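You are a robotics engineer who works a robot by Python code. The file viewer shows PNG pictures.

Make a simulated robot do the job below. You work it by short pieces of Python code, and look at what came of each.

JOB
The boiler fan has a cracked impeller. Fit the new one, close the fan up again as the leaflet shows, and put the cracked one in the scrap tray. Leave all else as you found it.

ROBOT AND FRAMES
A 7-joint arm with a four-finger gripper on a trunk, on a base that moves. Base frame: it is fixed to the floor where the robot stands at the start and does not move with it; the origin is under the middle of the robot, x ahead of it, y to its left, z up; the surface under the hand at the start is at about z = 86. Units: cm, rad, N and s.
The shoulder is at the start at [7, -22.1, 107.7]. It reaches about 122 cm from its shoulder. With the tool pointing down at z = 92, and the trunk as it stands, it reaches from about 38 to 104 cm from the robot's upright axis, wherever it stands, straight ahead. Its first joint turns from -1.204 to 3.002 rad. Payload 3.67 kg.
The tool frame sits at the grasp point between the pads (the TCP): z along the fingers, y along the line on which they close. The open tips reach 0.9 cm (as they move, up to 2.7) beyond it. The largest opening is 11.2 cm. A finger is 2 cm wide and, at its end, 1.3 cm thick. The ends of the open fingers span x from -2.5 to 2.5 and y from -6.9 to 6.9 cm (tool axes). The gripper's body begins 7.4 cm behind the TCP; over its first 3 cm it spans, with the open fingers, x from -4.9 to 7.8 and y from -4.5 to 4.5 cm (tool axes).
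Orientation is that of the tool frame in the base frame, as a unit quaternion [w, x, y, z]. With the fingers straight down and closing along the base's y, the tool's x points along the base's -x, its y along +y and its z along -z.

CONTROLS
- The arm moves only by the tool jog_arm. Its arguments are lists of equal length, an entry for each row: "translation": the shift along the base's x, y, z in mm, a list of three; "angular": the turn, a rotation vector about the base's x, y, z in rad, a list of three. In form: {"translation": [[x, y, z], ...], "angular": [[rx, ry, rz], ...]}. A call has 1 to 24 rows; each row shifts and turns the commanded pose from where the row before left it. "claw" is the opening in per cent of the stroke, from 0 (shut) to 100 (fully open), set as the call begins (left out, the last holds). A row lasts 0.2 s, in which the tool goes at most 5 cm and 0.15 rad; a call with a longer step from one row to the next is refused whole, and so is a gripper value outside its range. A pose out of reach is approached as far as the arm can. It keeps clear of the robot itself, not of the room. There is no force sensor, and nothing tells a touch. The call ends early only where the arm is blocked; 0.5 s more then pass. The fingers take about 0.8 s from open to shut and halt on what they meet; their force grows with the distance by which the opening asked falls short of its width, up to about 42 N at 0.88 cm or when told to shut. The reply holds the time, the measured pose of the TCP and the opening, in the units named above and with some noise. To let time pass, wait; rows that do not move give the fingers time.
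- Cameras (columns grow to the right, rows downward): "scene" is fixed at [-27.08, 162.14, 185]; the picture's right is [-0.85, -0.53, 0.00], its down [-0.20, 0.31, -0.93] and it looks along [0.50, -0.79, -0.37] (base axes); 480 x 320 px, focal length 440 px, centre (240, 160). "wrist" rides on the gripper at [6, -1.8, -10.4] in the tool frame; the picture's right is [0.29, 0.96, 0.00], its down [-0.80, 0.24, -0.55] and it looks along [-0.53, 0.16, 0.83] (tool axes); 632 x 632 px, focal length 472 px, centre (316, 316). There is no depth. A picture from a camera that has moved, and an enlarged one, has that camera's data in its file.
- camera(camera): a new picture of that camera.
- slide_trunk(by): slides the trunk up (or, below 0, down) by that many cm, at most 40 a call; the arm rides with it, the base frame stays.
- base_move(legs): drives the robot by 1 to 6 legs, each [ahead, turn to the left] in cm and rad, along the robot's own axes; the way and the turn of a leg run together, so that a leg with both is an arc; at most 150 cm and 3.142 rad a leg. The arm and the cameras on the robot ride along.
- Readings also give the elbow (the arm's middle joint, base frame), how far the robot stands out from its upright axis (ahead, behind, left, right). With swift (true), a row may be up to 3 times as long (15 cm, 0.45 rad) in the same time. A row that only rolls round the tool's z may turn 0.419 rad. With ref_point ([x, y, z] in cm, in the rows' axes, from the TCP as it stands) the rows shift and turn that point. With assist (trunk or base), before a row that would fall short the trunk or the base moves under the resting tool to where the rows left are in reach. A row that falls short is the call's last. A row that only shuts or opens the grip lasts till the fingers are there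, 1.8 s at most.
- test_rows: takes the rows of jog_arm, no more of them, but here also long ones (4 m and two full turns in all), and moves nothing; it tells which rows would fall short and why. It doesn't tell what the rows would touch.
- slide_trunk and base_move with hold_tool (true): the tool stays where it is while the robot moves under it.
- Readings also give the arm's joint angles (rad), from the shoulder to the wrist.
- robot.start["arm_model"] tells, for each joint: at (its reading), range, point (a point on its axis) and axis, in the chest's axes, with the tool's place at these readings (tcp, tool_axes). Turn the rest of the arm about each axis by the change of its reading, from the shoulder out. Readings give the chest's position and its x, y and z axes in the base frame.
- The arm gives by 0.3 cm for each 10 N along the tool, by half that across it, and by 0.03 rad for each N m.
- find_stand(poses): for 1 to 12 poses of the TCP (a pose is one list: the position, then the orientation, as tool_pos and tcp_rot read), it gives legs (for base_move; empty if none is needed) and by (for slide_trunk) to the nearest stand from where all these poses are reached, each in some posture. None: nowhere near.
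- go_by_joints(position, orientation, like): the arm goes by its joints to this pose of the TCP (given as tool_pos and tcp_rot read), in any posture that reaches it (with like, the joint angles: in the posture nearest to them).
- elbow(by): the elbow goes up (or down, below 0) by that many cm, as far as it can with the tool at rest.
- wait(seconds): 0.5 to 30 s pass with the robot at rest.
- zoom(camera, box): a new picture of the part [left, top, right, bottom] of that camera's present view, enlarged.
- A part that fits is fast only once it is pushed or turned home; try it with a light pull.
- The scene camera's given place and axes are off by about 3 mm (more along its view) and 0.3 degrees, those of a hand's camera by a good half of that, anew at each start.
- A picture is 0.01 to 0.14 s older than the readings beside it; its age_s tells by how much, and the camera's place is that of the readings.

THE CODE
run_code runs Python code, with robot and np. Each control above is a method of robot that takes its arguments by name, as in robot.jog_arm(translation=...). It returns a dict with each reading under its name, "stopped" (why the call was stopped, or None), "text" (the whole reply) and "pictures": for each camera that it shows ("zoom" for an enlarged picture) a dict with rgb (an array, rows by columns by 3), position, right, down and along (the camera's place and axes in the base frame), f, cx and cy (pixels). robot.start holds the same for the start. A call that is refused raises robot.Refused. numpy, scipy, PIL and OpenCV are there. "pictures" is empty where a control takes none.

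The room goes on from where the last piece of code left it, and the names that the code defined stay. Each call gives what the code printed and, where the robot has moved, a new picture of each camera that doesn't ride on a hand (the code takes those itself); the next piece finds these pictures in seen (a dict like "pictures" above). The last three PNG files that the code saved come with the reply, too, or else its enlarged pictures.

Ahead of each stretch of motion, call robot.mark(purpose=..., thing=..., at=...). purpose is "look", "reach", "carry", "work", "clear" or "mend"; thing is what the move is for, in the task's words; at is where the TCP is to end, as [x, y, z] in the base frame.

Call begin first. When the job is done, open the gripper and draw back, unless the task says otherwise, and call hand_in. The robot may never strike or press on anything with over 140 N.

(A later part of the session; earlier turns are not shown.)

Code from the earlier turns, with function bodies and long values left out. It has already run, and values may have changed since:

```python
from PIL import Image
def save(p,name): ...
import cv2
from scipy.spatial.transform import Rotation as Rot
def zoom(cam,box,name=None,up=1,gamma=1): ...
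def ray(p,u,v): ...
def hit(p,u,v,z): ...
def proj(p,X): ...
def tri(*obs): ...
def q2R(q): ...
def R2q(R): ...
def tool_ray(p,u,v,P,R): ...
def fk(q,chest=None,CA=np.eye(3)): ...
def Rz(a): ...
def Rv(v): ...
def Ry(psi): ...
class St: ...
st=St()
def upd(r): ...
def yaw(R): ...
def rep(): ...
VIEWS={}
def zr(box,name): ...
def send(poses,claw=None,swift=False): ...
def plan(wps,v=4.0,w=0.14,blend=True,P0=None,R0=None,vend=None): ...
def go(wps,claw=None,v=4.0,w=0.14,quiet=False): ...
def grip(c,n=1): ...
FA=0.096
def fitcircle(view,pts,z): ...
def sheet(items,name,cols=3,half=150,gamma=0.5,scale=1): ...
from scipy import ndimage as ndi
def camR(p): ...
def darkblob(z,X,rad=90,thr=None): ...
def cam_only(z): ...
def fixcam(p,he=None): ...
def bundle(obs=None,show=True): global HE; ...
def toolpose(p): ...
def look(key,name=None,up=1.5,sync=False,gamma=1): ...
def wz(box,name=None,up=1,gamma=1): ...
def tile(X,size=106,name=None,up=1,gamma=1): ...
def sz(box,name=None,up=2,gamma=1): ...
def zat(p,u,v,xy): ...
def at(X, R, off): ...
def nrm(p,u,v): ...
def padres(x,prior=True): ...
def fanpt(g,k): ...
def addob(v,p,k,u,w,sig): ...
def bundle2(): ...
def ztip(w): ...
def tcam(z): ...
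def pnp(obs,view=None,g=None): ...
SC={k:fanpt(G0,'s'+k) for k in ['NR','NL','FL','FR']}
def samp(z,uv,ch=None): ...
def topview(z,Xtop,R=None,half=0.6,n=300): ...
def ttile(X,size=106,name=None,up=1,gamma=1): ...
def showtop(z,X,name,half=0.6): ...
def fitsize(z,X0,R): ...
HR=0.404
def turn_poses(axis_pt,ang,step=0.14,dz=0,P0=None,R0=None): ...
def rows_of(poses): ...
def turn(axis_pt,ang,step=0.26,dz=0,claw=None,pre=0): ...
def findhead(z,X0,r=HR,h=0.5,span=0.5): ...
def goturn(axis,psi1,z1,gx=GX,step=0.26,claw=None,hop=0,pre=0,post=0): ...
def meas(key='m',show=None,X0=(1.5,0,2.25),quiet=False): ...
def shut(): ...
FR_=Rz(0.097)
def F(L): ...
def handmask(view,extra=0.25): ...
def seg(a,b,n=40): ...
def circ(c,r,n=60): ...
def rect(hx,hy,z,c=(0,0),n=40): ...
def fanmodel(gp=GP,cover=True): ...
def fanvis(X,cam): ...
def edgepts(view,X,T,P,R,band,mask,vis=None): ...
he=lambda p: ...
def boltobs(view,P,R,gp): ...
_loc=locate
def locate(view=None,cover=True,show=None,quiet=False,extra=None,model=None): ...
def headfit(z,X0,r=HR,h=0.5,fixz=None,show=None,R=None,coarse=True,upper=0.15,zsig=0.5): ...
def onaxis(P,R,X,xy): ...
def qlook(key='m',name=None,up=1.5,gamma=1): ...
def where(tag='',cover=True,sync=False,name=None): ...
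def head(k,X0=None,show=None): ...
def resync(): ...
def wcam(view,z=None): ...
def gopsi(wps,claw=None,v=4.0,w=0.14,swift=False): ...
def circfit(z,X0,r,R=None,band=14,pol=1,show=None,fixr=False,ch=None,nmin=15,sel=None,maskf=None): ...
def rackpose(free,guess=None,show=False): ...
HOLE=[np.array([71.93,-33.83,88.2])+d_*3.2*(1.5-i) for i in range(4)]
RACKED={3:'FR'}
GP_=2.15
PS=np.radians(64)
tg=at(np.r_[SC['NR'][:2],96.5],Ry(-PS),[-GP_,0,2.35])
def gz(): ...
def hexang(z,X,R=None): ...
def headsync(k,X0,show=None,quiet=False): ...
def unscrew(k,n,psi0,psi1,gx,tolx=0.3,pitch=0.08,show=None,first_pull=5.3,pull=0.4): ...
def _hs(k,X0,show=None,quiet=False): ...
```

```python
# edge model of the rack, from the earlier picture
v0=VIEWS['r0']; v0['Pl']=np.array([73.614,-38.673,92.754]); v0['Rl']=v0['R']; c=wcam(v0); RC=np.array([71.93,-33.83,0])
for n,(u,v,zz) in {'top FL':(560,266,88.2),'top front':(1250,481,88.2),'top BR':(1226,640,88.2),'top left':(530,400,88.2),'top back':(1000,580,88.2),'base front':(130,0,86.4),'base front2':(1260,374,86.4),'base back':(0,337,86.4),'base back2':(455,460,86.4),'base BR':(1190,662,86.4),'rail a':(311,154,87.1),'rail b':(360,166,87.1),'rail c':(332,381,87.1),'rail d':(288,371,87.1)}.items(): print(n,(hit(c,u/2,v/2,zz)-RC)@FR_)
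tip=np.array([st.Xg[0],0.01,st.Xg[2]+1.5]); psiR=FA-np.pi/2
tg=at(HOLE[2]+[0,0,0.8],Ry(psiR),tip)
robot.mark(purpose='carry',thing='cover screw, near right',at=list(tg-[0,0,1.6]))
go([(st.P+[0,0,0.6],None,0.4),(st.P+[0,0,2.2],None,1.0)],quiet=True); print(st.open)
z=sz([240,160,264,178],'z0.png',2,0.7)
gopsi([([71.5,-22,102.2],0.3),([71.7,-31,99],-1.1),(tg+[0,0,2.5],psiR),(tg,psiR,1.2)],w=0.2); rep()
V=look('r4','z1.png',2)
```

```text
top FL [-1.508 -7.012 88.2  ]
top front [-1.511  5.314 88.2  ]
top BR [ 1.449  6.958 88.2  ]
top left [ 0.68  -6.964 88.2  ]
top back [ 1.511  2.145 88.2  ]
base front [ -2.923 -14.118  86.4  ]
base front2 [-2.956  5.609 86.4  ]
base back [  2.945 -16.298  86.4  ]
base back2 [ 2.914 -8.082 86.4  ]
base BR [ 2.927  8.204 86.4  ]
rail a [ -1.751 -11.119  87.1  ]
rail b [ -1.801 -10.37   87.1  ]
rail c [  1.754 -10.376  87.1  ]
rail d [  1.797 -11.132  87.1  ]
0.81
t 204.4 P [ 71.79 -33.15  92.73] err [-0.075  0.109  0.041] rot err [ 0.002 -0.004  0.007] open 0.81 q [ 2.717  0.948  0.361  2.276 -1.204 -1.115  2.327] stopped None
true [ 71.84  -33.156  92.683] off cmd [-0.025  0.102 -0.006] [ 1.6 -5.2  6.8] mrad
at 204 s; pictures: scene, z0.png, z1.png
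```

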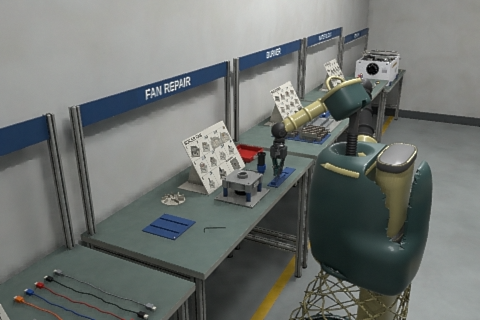

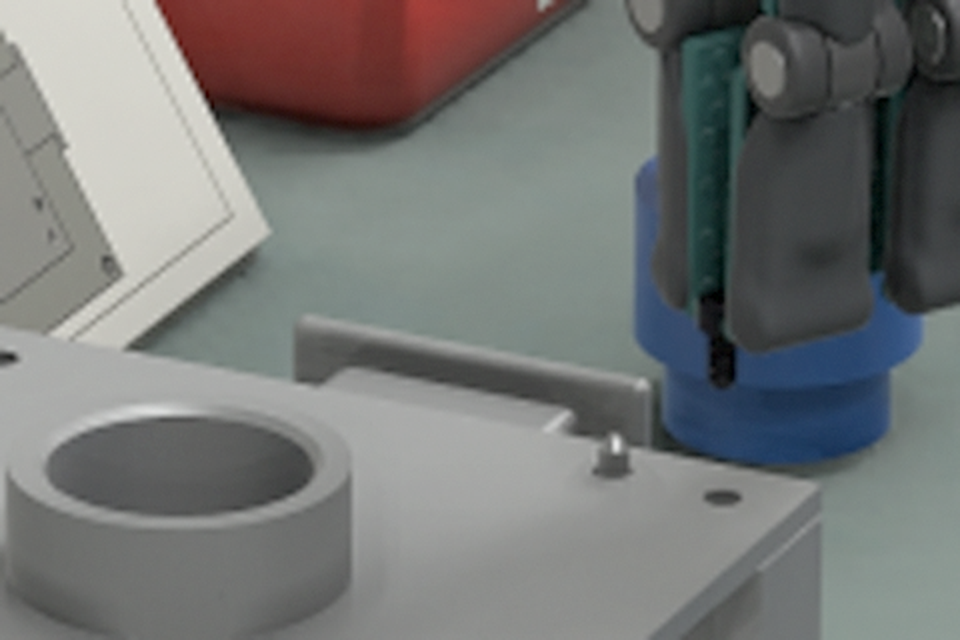

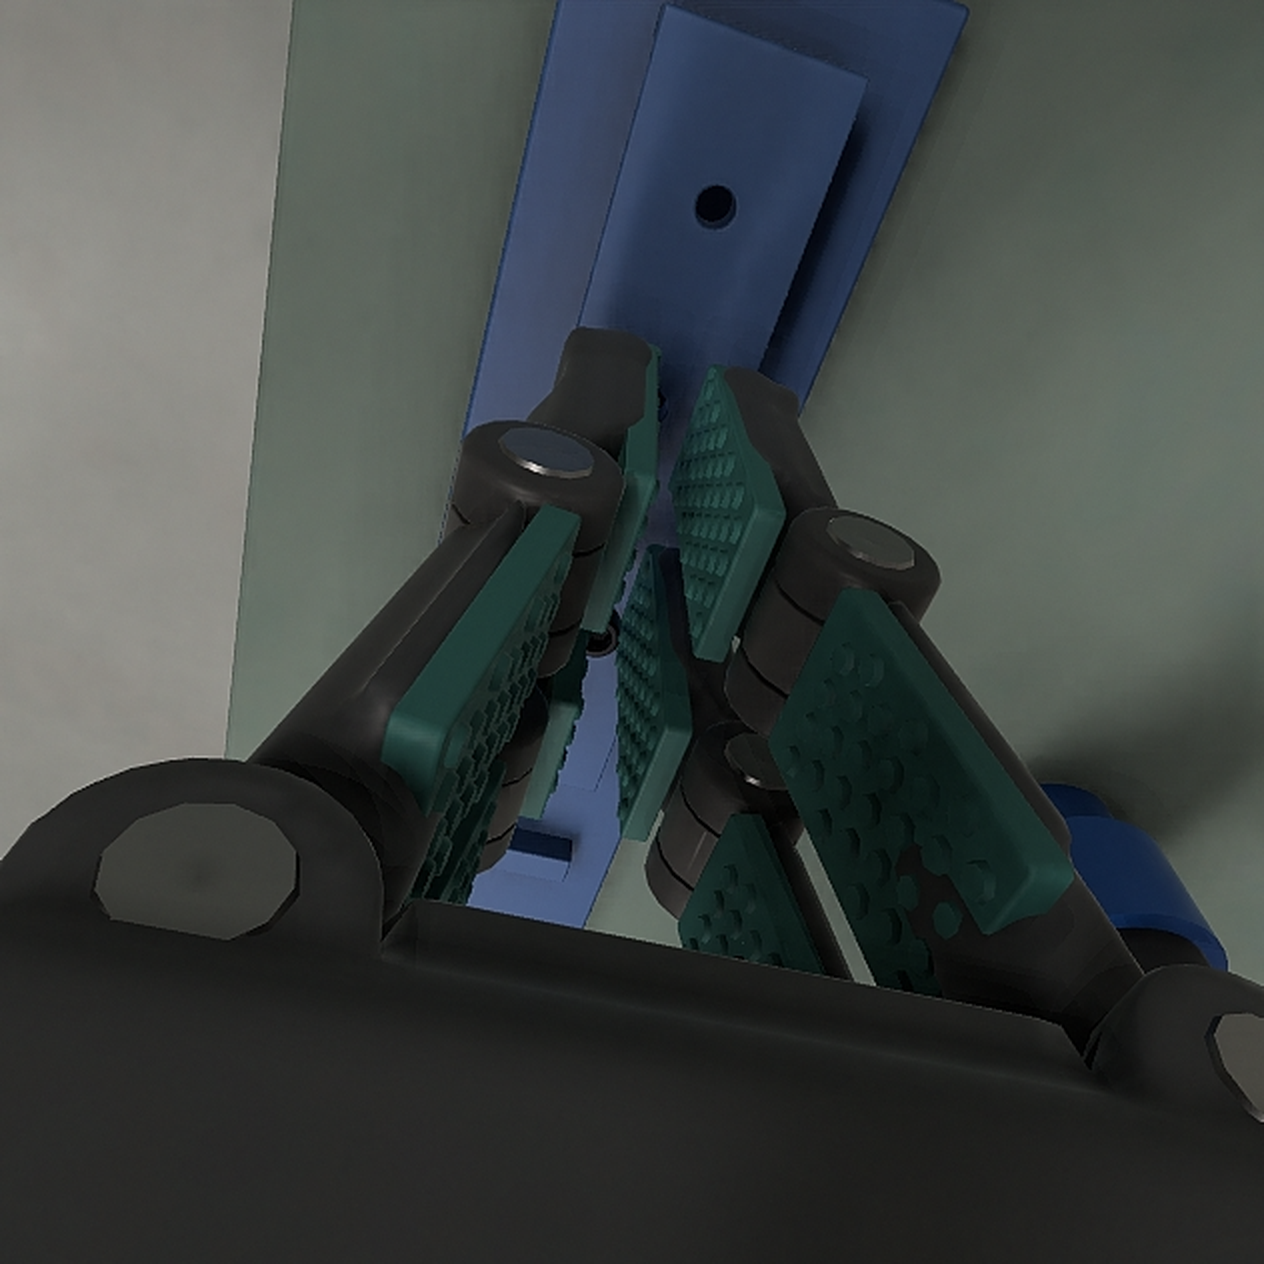

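```python
def rackmodel(free=(0,1,2,3)):
    E=[seg((-2.95,-19,86.4),(-2.95,8.2,86.4),50),seg((2.93,-19,86.4),(2.93,8.2,86.4),50),seg((-2.95,8.2,86.4),(2.95,8.2,86.4),10),seg((-1.77,-11.13,87.1),(1.77,-11.13,87.1),8)]+rect(1.5,6.99,88.2,n=30)+[circ((0,3.2*(1.5-i),88.2),0.305,16) for i in free]
    return np.vstack([e[0] for e in E])@FR_.T+RC,np.vstack([e[1] for e in E])@FR_.T,np.concatenate([[i]*len(e[0]) for i,e in enumerate(E)])
def rackvis(X,cam):
    L=(X-RC)@FR_; c=(cam-RC)@FR_; ok=np.ones(len(X),bool)
    for zz in (88.2,87.6):
        t=(zz-L[:,2])/(c[2]-L[:,2]); Q=L+(c-L)*t[:,None]; ok&=~((t>0.02)&(abs(Q[:,0])<1.65)&(abs(Q[:,1])<7.15))
    return ok
def rackloc(free,show=None,P0=None):
    V=st.view; P,R=_loc(V,rackmodel(free),vis=rackvis,show=show,mask=handmask(V,0.08),P0=P0,bands=(8,4,2,1.5)); st.Pl,st.Rl=P,R; return P,R
Pl,Rl=rackloc([0,1],show='z0.png'); print('hole in tool',(HOLE[2]-Pl)@Rl,'tip',tip)
X0=(HOLE[0]-Pl)@Rl; zz=ttile(X0); print(X0,circfit(zz,X0,0.305,band=8))
z=ttile([-2.17,0,2.8],60,'z1.png',1.3,0.5)
z=sz([270,162,291,178],'z2.png',2,0.7)
```

```text
loc [ 71.859 -33.161  92.908] sd [0.01  0.008 0.027] vs read [ 0.019 -0.004  0.225] [-0.2 -0.4  0.8] n 91 inl 90
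hole in tool [-2.277 -0.037  4.706] tip [-2.175  0.01   3.689]
[4.123 0.011 4.712] (array([4.121, 0.016, 4.712]), np.float64(0.3053724780262999), 69)
at 204 s; pictures: z0.png, z1.png, z2.png
```

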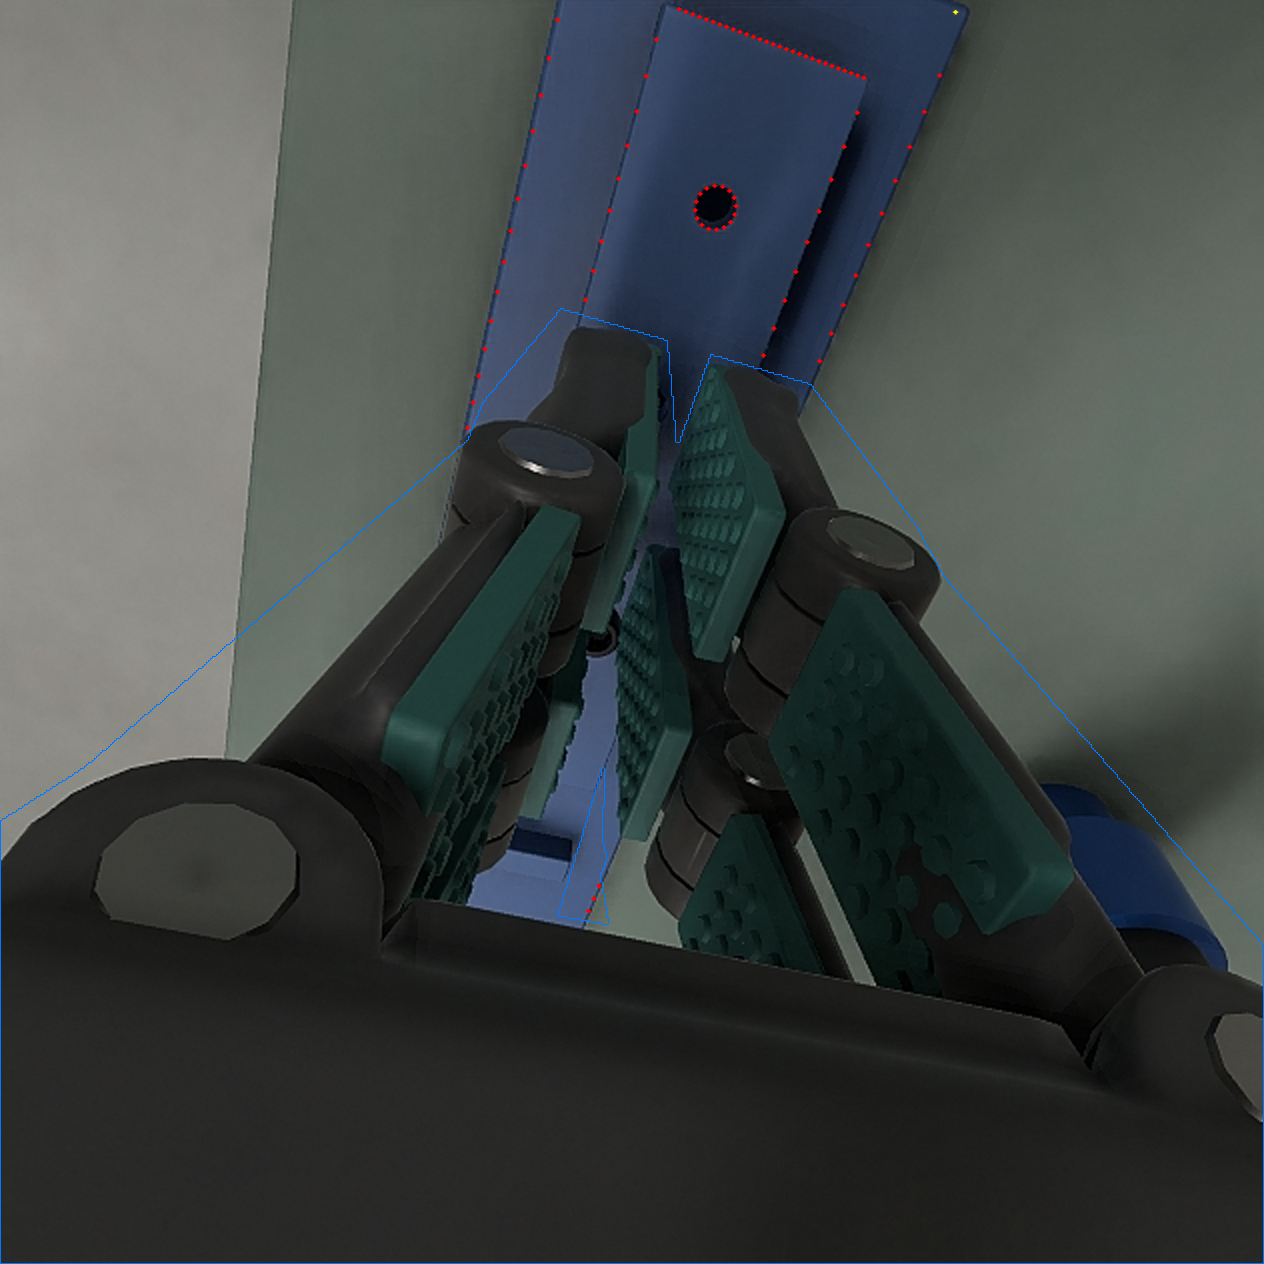

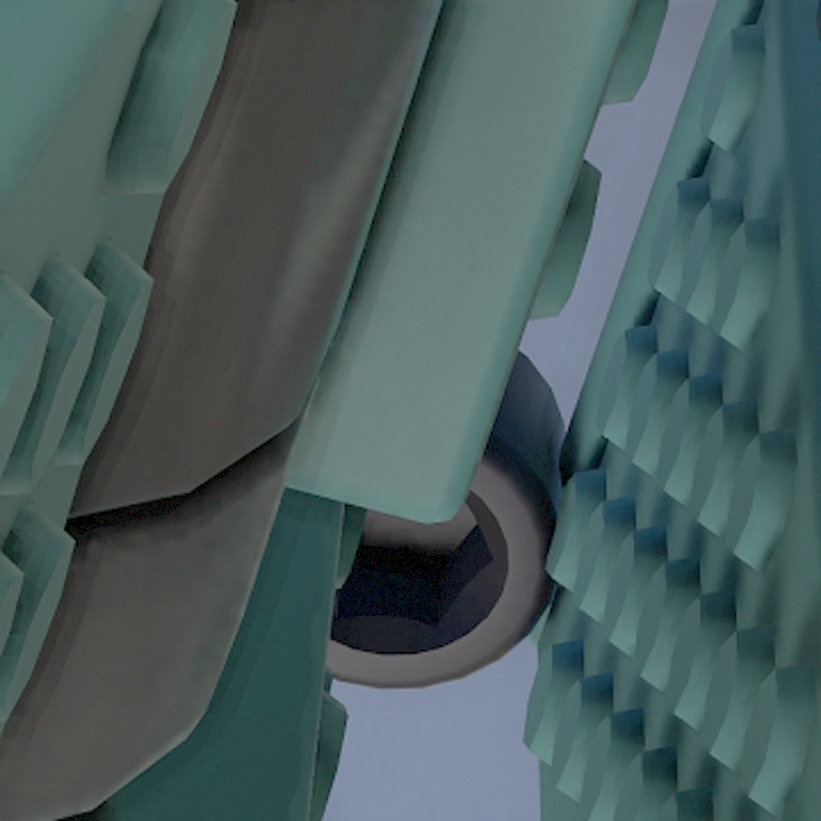

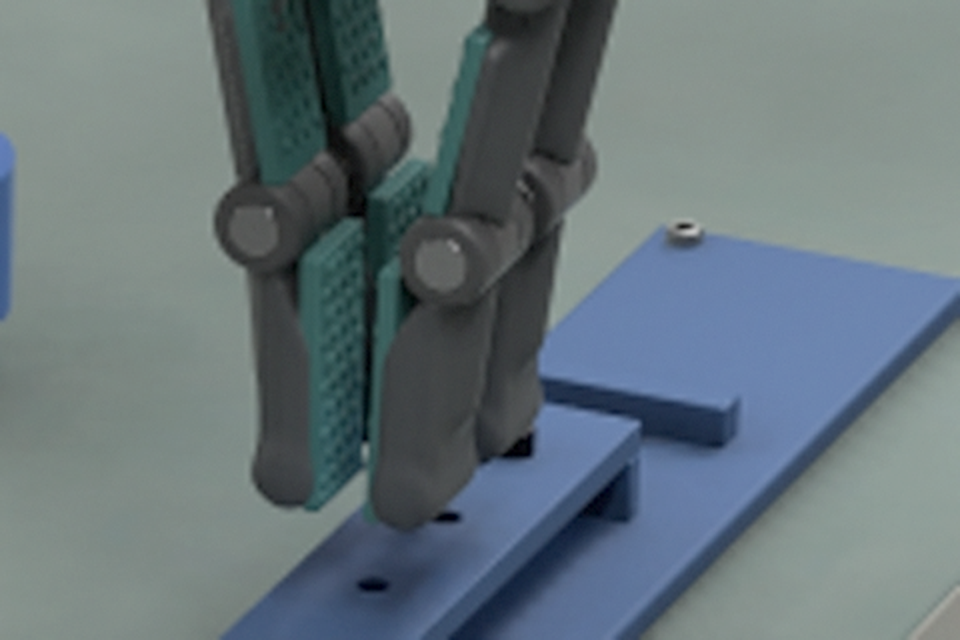

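```python
pts=[(335,640),(365,652),(400,655),(445,645),(480,620),(503,585),(508,550),(497,515),(475,492)]
for zz_ in (2.0,2.19,2.4): print(zz_,fitcircle(tcam(z:=ttile([-2.17,0,2.8],60,None,1.3,0.5)),pts,zz_))
def overlay(z,X,tilt=(0,0),name='z0.png'):
    im=z['rgb'].copy(); th=np.linspace(0,2*np.pi,90); ring=np.c_[np.cos(th),np.sin(th),0*th]; Rt_=Rv([tilt[0],tilt[1],0])
    for r_,d_ in [(0.275,0),(HR,0.05),(HR,0.5),(0.25,1.45)]:
        cv2.polylines(im,[np.round((proj(tcam(z),np.array(X)+(ring*r_+[0,0,d_])@Rt_.T)-.5)*16).astype(np.int32)],True,(255,0,0),1,cv2.LINE_AA,4)
    Image.fromarray(im).save(name)
overlay(z,[-2.175,0.01,2.19])
```

```text
2.0 (array([-2.078, -0.046]), np.float64(0.2737445643895889), np.float64(0.003676644353503511))
2.19 (array([-2.203, -0.018]), np.float64(0.2778942265618478), np.float64(0.003732378179768403))
2.4 (array([-2.342,  0.012]), np.float64(0.2824806952785819), np.float64(0.003793978724601965))
at 204 s; pictures: z0.png
```

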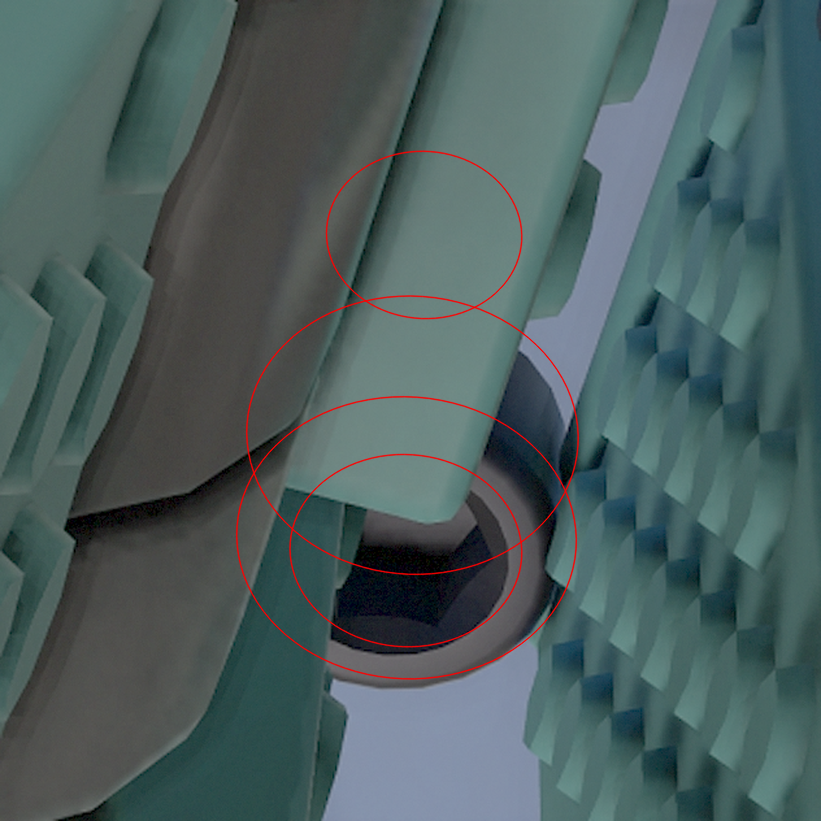

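```python
def insert(target,tipxy,surf,first=0.55):
    """from the located pose: centre over the target, then go down until its top lies at tool height surf"""
    st.P,st.R=st.Pl.copy(),st.Rl.copy(); tg=at(target,st.R,[tipxy[0],tipxy[1],surf]); h=st.P[2]-tg[2]
    p0=np.r_[tg[:2],st.P[2]-0.15]
    send([(p0,st.R)]+plan([(tg+[0,0,min(first+0.4,h-0.2)],None,0.35),(tg,None,0.25)],P0=p0))
insert(HOLE[2],(-2.2,-0.02),2.85); rep()
qlook('r5'); Pl,Rl=rackloc([0,1]); print('hole in tool',(HOLE[2]-Pl)@Rl)
z=ttile([-2.17,0,2.8],60,'z1.png',1.3,0.5)
```

```text
t 206.2 P [ 71.7  -33.16  91.12] err [-0.16   0.077  0.068] rot err [-0.001  0.003 -0.   ] open 0.81 q [ 2.693  0.942  0.344  2.283 -1.234 -1.08   2.339] stopped None
loc [ 71.778 -33.201  91.144] sd [0.009 0.005 0.024] vs read [-0.058 -0.039  0.197] [-0.  -0.2 -0.2] n 86 inl 78
hole in tool [-2.242  0.057  2.944]
at 206 s; pictures: scene, z1.png
```

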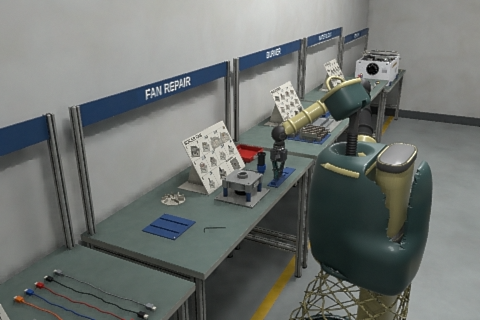

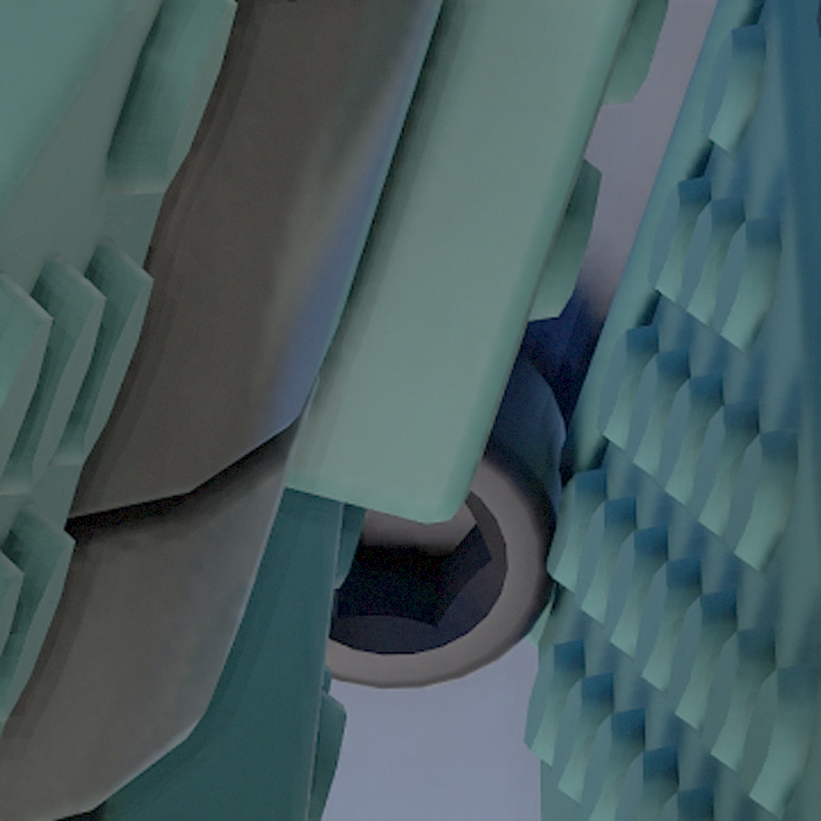

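```python
RACKED[2]='NR'; st.P=Pl.copy()
robot.mark(purpose='clear',thing='cover screw in the rack',at=list(st.P+[0,0,3]))
send([(st.P,st.R)]*2+plan([(st.P+[0,0,2.5],None,1.5)]),claw=16); V=qlook('r6'); z=ttile([-2.2,0,4.8],106,'z0.png',1,0.6)
st.htop=96.5; st.nstroke=0; st.turned=0
tg=at(np.r_[SC['FL'][:2],96.5],Ry(-PS),[GP_,0,2.33])
robot.mark(purpose='reach',thing='cover screw, far left',at=list(tg))
gopsi([([73,-29,100.5],-1.4),([76,-20,103],-1.3),([83,-7,103],-PS),(tg+[0,0,2.2],-PS),(tg+[0,0,1.1],-PS,1.0)])
ok=headsync('FL',[GP_,0,3.45],'z1.png')
if ok:
    robot.mark(purpose='work',thing='cover screw, far left',at=list(tg))
    go([(np.r_[tg[:2],gz()+0.5],Ry(-PS),0.6),(np.r_[tg[:2],gz()],Ry(-PS),0.4)],quiet=True); headsync('FL',[GP_,0,2.35],'z2.png')
```

```text
head [2.083 0.057 3.093] 75 off cmd [-0.074  0.07  -0.317] off read [ 0.039 -0.023 -0.067] t 210.4 
   hex 5.7 0.63
   head [ 2.291 -0.077  2.449] 76 off cmd [ 0.125 -0.097  0.118] off read [ 0.008  0.09  -0.062] t 211.2 
   hex 5.9 0.61
at 211 s; pictures: scene, z0.png, z1.png, z2.png
```

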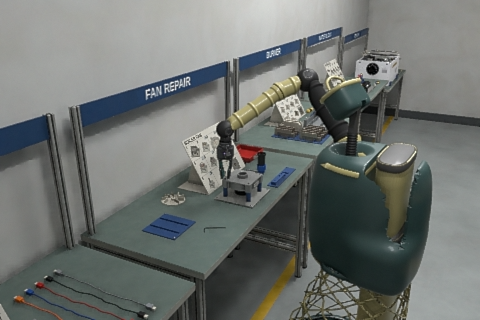

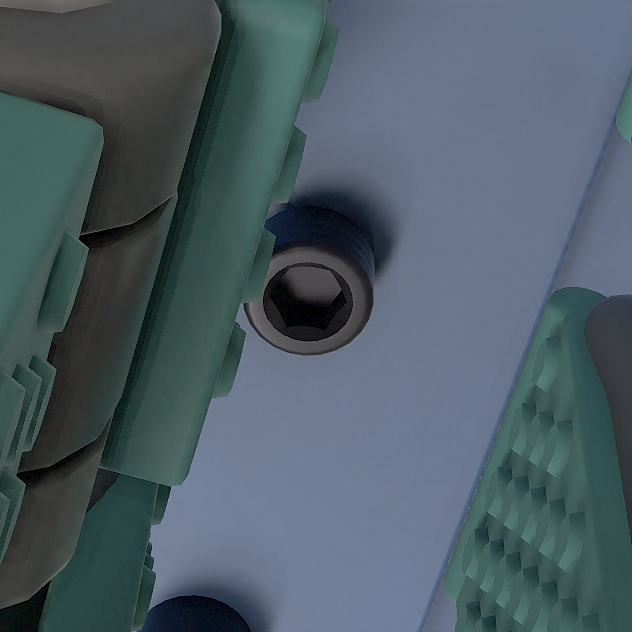

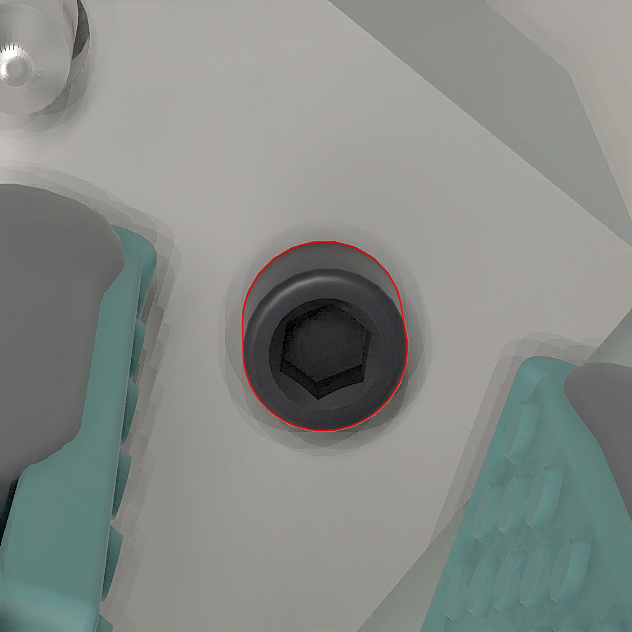

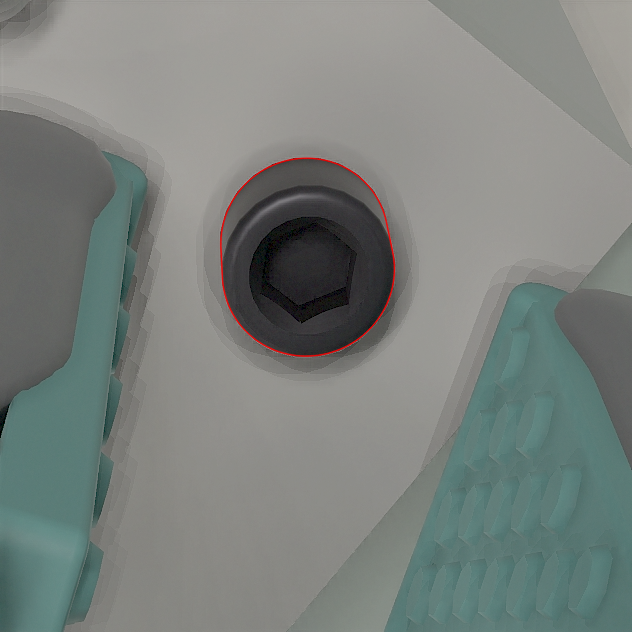

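```python
go([(np.r_[tg[:2],gz()-0.03],Ry(-PS),0.4)],quiet=True); headsync('FL',[GP_,0,2.35])
print(unscrew('FL',16,-PS,PS,GP_,tolx=0.2,show='z1.png',first_pull=4.4))
```

```text
head [ 2.304 -0.034  2.426] 75 off cmd [ 0.096 -0.125  0.125] off read [ 0.029  0.072 -0.075] t 211.7 
   hex 6.0 0.63
stroke 1 turns 0.36 grip [ 2.304 -0.034  2.426] hex 6.0 open 0.77 0.71 pull 0 rise 0.18 t 215.0
stroke 2 turns 0.71 grip [2.236 0.092 2.38 ] hex 3.8 open 0.77 0.77 pull 0 rise -0.12 t 225.4
stroke 3 turns 1.07 grip [ 2.087 -0.031  2.363] hex 4.5 open 0.78 0.78 pull 0 rise -0.02 t 231.4
stroke 4 turns 1.42 grip [ 2.093 -0.038  2.364] hex 9.3 open 0.83 0.83 pull 0 rise 0.01 t 237.5
stroke 5 turns 1.78 grip [2.182 0.014 2.314] hex 15.6 open 0.79 0.79 pull 0 rise -0.04 t 248.1
stroke 6 turns 2.13 grip [ 1.97  -0.043  2.313] hex 16.4 open 0.83 0.83 pull 0 rise -0.14 t 254.8
stroke 7 turns 2.49 grip [2.273 0.06  2.242] hex 15.4 open 0.8 0.8 pull 0 rise -0.09 t 269.8
stroke 8 turns 2.84 grip [2.153 0.072 2.22 ] hex 12.9 open 0.78 0.83 pull 0 rise -0.11 t 275.7
stroke 9 turns 3.2 grip [ 2.176 -0.075  2.213] hex 8.2 open 0.84 0.78 pull 0 rise -0.05 t 286.1
   (adjusted)
stroke 10 turns 3.56 grip [ 1.846 -0.096  2.19 ] hex 13.6 open 0.79 0.79 pull 0 rise -0.03 t 297.1
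stroke 11 turns 3.91 grip [2.286 0.138 2.125] hex 32.1 open 0.81 0.81 pull 0 rise 0.08 t 303.1
   (adjusted)
stroke 12 turns 4.27 grip [2.493 0.059 2.093] hex 41.8 open 0.83 0.83 pull 0 rise 0.0 t 318.8
stroke 13 turns 4.62 grip [2.104 0.012 2.117] hex 8.7 open 0.8 0.8 pull 0.4 rise -0.03 t 324.7
stroke 14 turns 4.98 grip [2.221 0.016 2.102] hex 14.8 open 0.83 0.83 pull 0.4 rise 0.0 t 330.7
stroke 15 turns 5.33 grip [ 2.206 -0.023  2.115] hex 16.5 open 0.81 0.81 pull 0.4 rise -0.07 t 341.2
stroke 16 turns 5.69 grip [ 2.124 -0.013  2.113] hex 18.4 open 0.78 0.78 pull 0.4 rise 0.03 t 347.1
more
at 350 s; pictures: scene, z1.png
```

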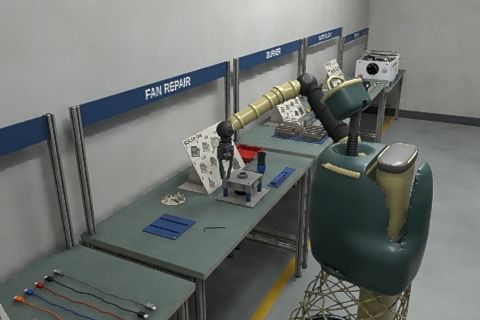

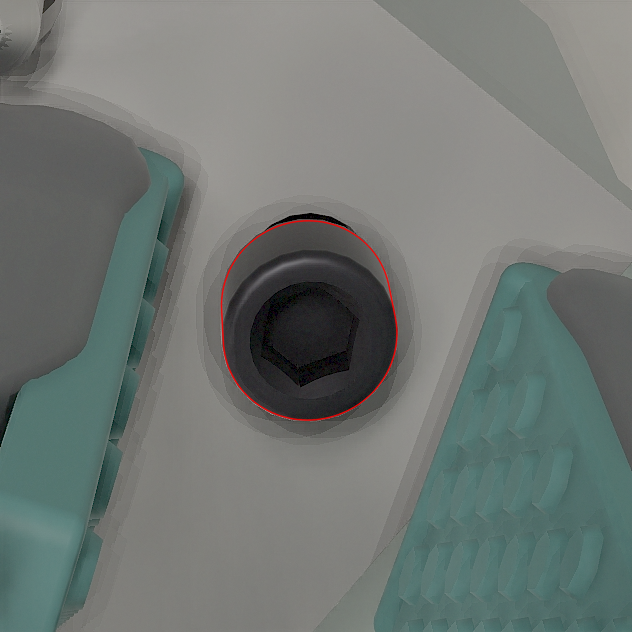

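```python
print(st.r['text']); print(st.X,st.hex)
print(unscrew('FL',2,-PS,PS,GP_,tolx=0.25,show='z1.png',first_pull=4.4))
print(st.r['text'])
```

```text
t: 350.0
tool_pos: [85.84, -3.41, 99.08]
tcp_rot: [0.001, 0.532, 0.847, 0.002]
opening: 1.77
joint angles: [2.306, 0.431, 0.915, 1.874, -0.979, -1.155, 2.206]
elbow: [62.18, -41.19, 138.32]
joints allow a turn about the tool's z of: [1.745, -5.411]
trunk travel left (down, up): [-52.5, 31.5]
robot x, y, heading: [17.58, 0.04, -0.003]
stands out: [73.8, 28.0, 30.0, 50.4]
chest position: [17.84, -0.09, 107.66]
chest axes: [[1.0, -0.0071, 0.0016], [0.0071, 1.0, 0.0006], [-0.0016, -0.0006, 1.0]]
[2.022 0.015 2.116] (np.float64(3.3), np.float64(0.57))
stroke 17 turns 6.04 grip [2.022 0.015 2.116] hex 3.3 open 0.82 0.82 pull 0.4 rise -0.01 t 353.3
stroke 18 turns 6.4 grip [ 2.133 -0.03   2.117] hex 17.5 open 0.8 0.8 pull 0.4 rise -0.07 t 359.5
more
t: 362.3
tool_pos: [85.74, -3.76, 98.88]
tcp_rot: [0.0, 0.531, 0.847, 0.001]
opening: 1.78
joint angles: [2.299, 0.44, 0.922, 1.874, -0.986, -1.162, 2.204]
elbow: [62.29, -41.95, 138.27]
joints allow a turn about the tool's z of: [1.745, -5.411]
trunk travel left (down, up): [-52.5, 31.5]
robot x, y, heading: [17.59, 0.04, -0.003]
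stands out: [73.9, 28.0, 30.0, 50.8]
chest position: [17.82, -0.11, 107.64]
chest axes: [[1.0, -0.0072, 0.0014], [0.0072, 1.0, 0.0005], [-0.0014, -0.0005, 1.0]]
at 362 s; pictures: scene, z1.png
```

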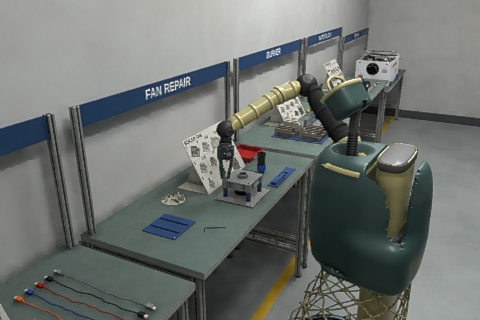

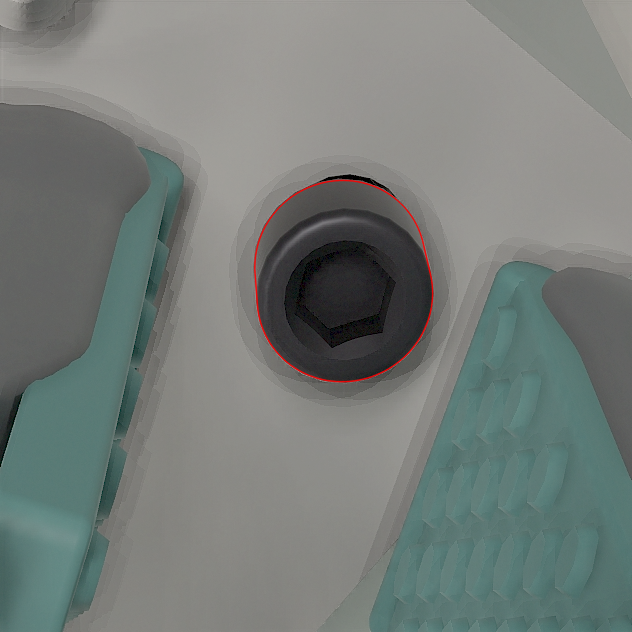

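```python
z=sz([218,168,240,183],'z0.png',2,0.7)
print(st.X,st.hex,st.P,st.Pm,st.Pt)
qlook(name='z1.png'); print(locate())
```

```text
[2.253 0.107 2.101] (np.float64(0.1), np.float64(0.6)) [85.709 -3.834 99.112] [85.74 -3.76 98.88] [85.672 -3.725 98.912]
loc [85.67  -3.875 99.007] sd [0.017 0.016 0.031] vs read [-0.002 -0.15   0.095] n 63 inl 32 ['FL']
(array([85.67 , -3.875, 99.007]), array([[-0.448,  0.894,  0.   ],
       [ 0.894,  0.448,  0.006],
       [ 0.005,  0.003, -1.   ]]))
at 362 s; pictures: z0.png, z1.png
```

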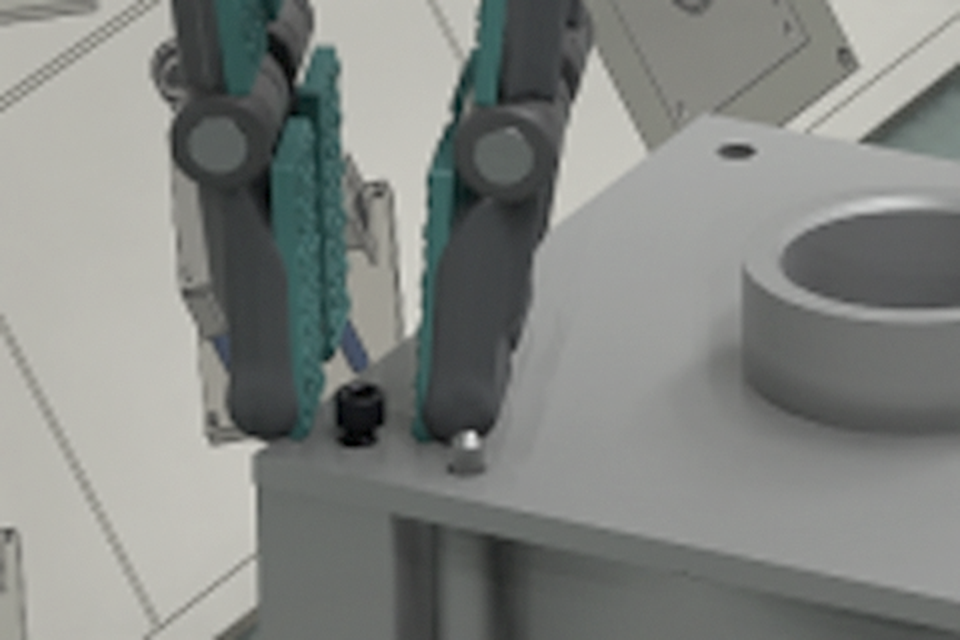

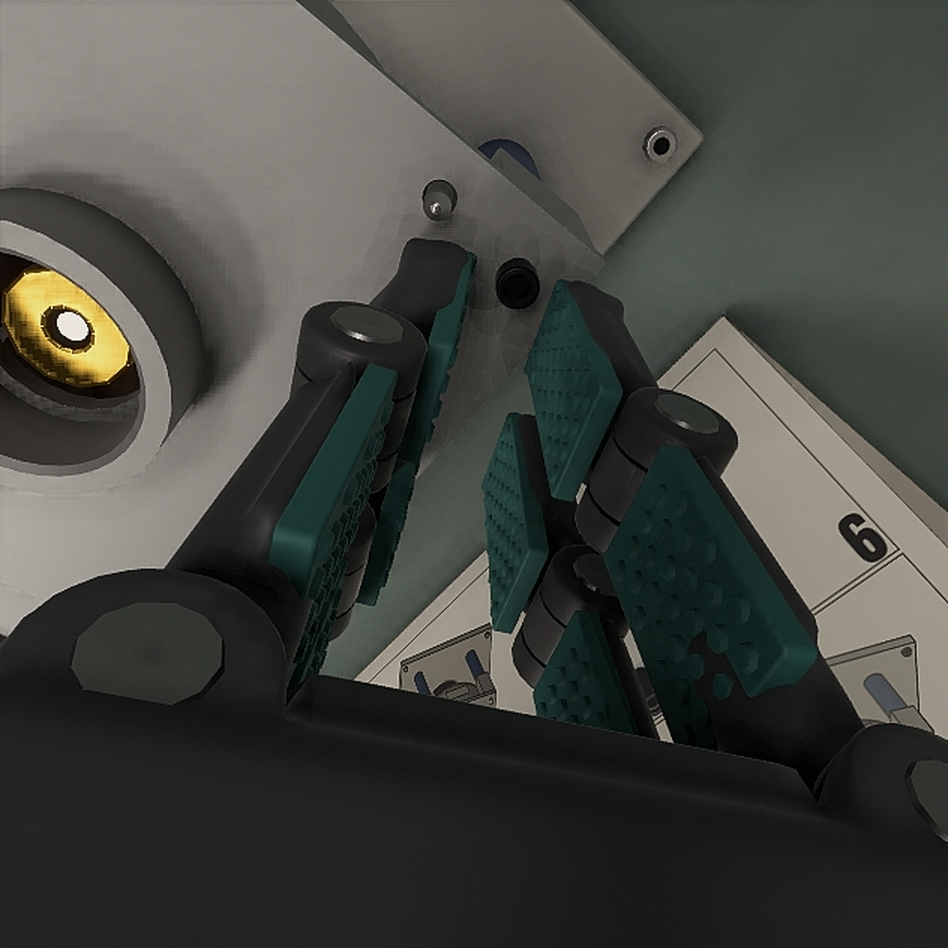

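```python
st.Xg=st.X.copy(); shut(); z0=st.Pm[2]; print(st.open,z0)
go([(st.P+[0,0,0.7],None,0.3)]); print('rise',st.Pm[2]-z0)
z=sz([218,168,240,183],'z0.png',2,0.7); qlook(); z=ttile([2.2,0,2.6],70,'z1.png',1.2,0.5)
```

```text
0.8 99.06
t 364.0 P [85.65 -3.7  99.06] err [-0.059  0.134 -0.752] rot err [-0.001  0.001 -0.01 ] open 0.8 q [ 2.302  0.433  0.918  1.874 -0.981 -1.161  2.211] stopped None
rise 0.0
at 364 s; pictures: scene, z0.png, z1.png
```

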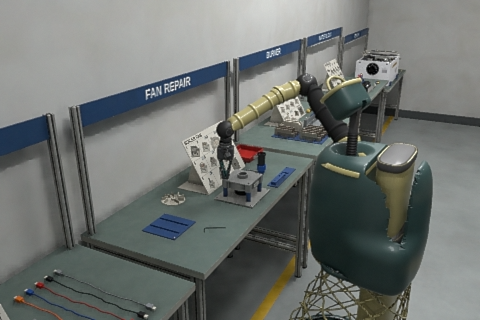

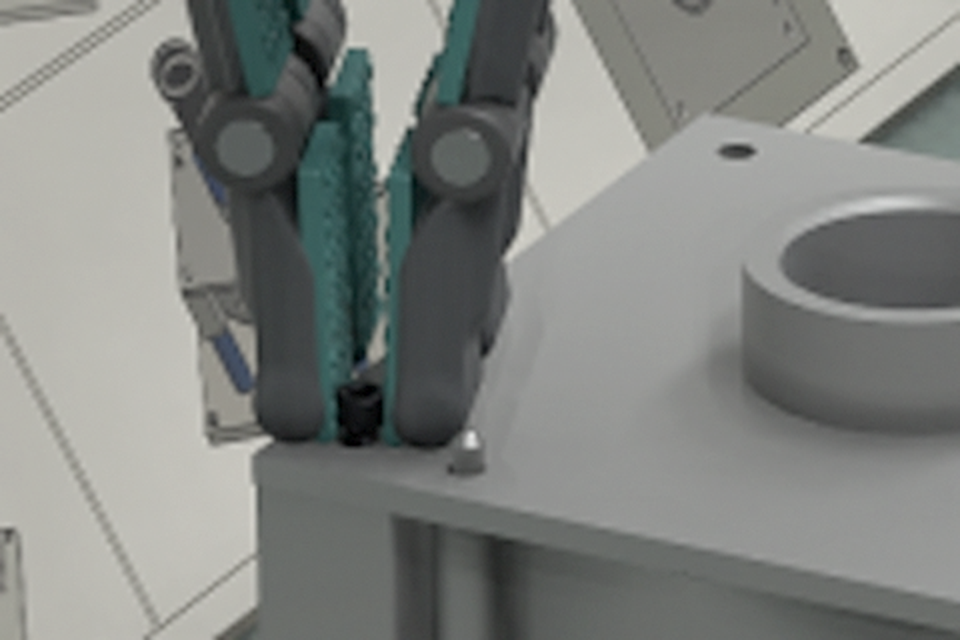

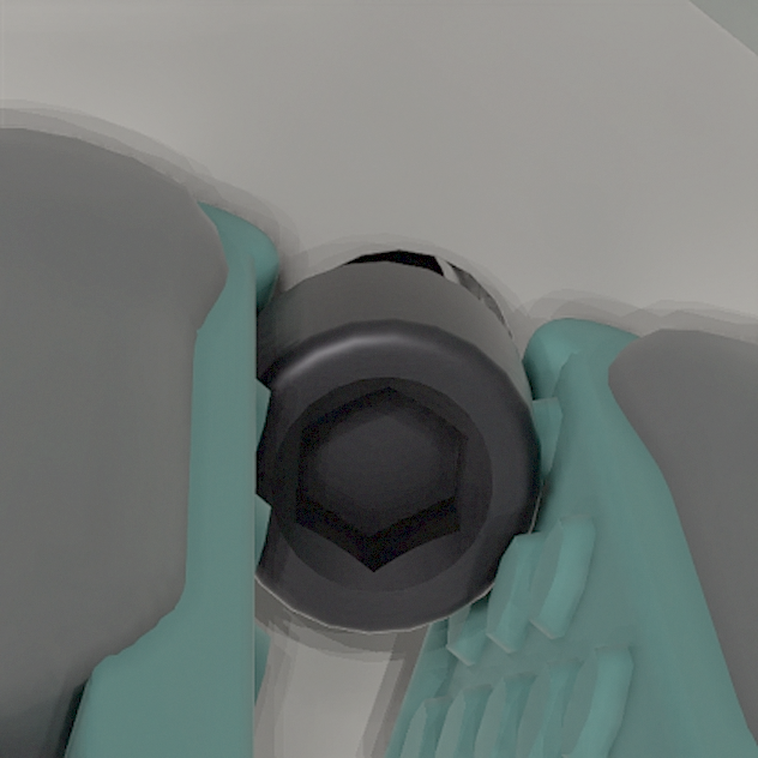

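```python
robot.mark(purpose='carry',thing='cover screw, far left',at=[74,-32,91])
go([(st.P+[0,0,1.0],None,0.3)]); print('rise',st.Pm[2]-z0, st.r['chest axes'])
z=sz([218,168,240,183],'z0.png',2,0.7); qlook(); z=ttile([2.2,0,2.6],70,'z1.png',1.2,0.5)
```

```text
t 365.4 P [85.58 -3.7  99.41] err [-0.129  0.134 -1.402] rot err [-0.007 -0.002 -0.005] open 0.8 q [ 2.306  0.436  0.927  1.874 -0.986 -1.173  2.213] stopped None
rise 0.3499999999999943 [[1.0, -0.0069, 0.0], [0.0069, 1.0, 0.0004], [0.0, -0.0004, 1.0]]
at 365 s; pictures: scene, z0.png, z1.png
```

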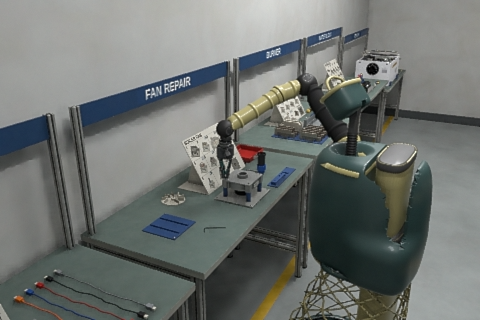

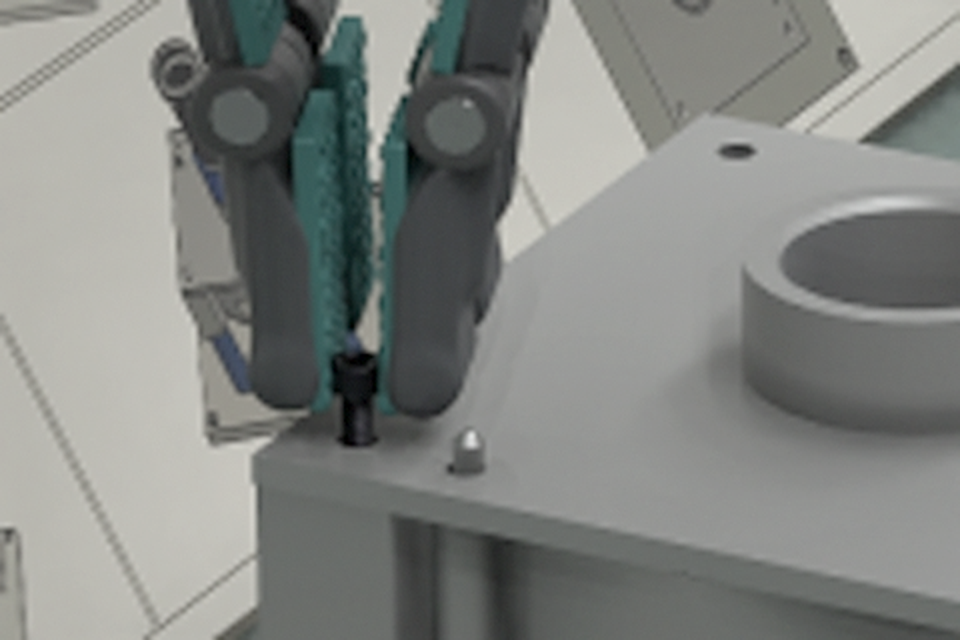

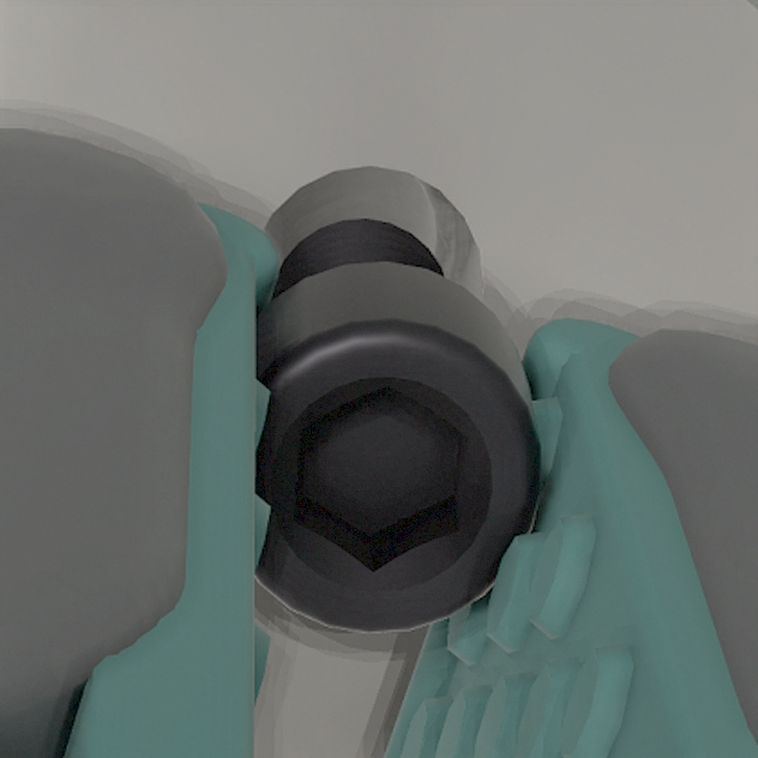

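```python
def freesync(): st.P=0.5*(st.Pm+st.Pt); st.R=st.Rt.copy()
def tipfit(z,X0,show=None):
    """the shank's end, from the arc of it that shows over the head"""
    c=tcam(z); up=proj(c,np.array(X0)+[0,0,1.])-proj(c,X0); up/=np.linalg.norm(up)
    return circfit(z,X0,0.25,R=np.diag([1.,-1,-1]),band=22,fixr=True,show=show,sel=lambda n:n@up>0.55,nmin=8)
freesync(); st.P[2]+=0.1
tip=np.array([2.25,0.01,3.6])
tg=at(HOLE[1]+[0,0,0.8],Ry(FA),tip)
gopsi([(st.P+[0,0,1.0],None,0.5),(st.P+[0,0,3.6],None,1.5),([78,-16,103.2],-0.4),([74.5,-27,101.5],FA),(tg+[0,0,3],FA),(tg,FA,1.2)]); rep()
qlook('r7'); Pl,Rl=rackloc([0],show='z0.png'); print('hole in tool',(HOLE[1]-Pl)@Rl)
z=ttile([2.2,0,2.8],70); Xh,n=headfit(z,[2.25,0.0,2.1],show='z1.png',coarse=False,fixz=2.1,upper=2); print(Xh,n); print(tipfit(z,Xh+[0,0,1.45],'z2.png'))
```

```text
t 369.3 P [ 73.93 -31.71  92.5 ] err [-0.087  0.322 -0.1  ] rot err [0.002 0.002 0.002] open 0.8 q [ 2.304  1.143  0.88   2.231 -1.347 -1.396  0.859] stopped None
loc [ 74.01  -31.869  92.554] sd [0.007 0.011 0.008] vs read [-0.04  -0.008  0.187] [-0.5 -0.6 -0.1] n 165 inl 128
hole in tool [ 2.258 -0.145  4.354]
[2.335 0.065 2.1  ] 2
(array([2.354, 0.082, 3.55 ]), np.float64(0.2500002635871734), 4)
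at 369 s; pictures: scene, z0.png, z1.png, z2.png
```

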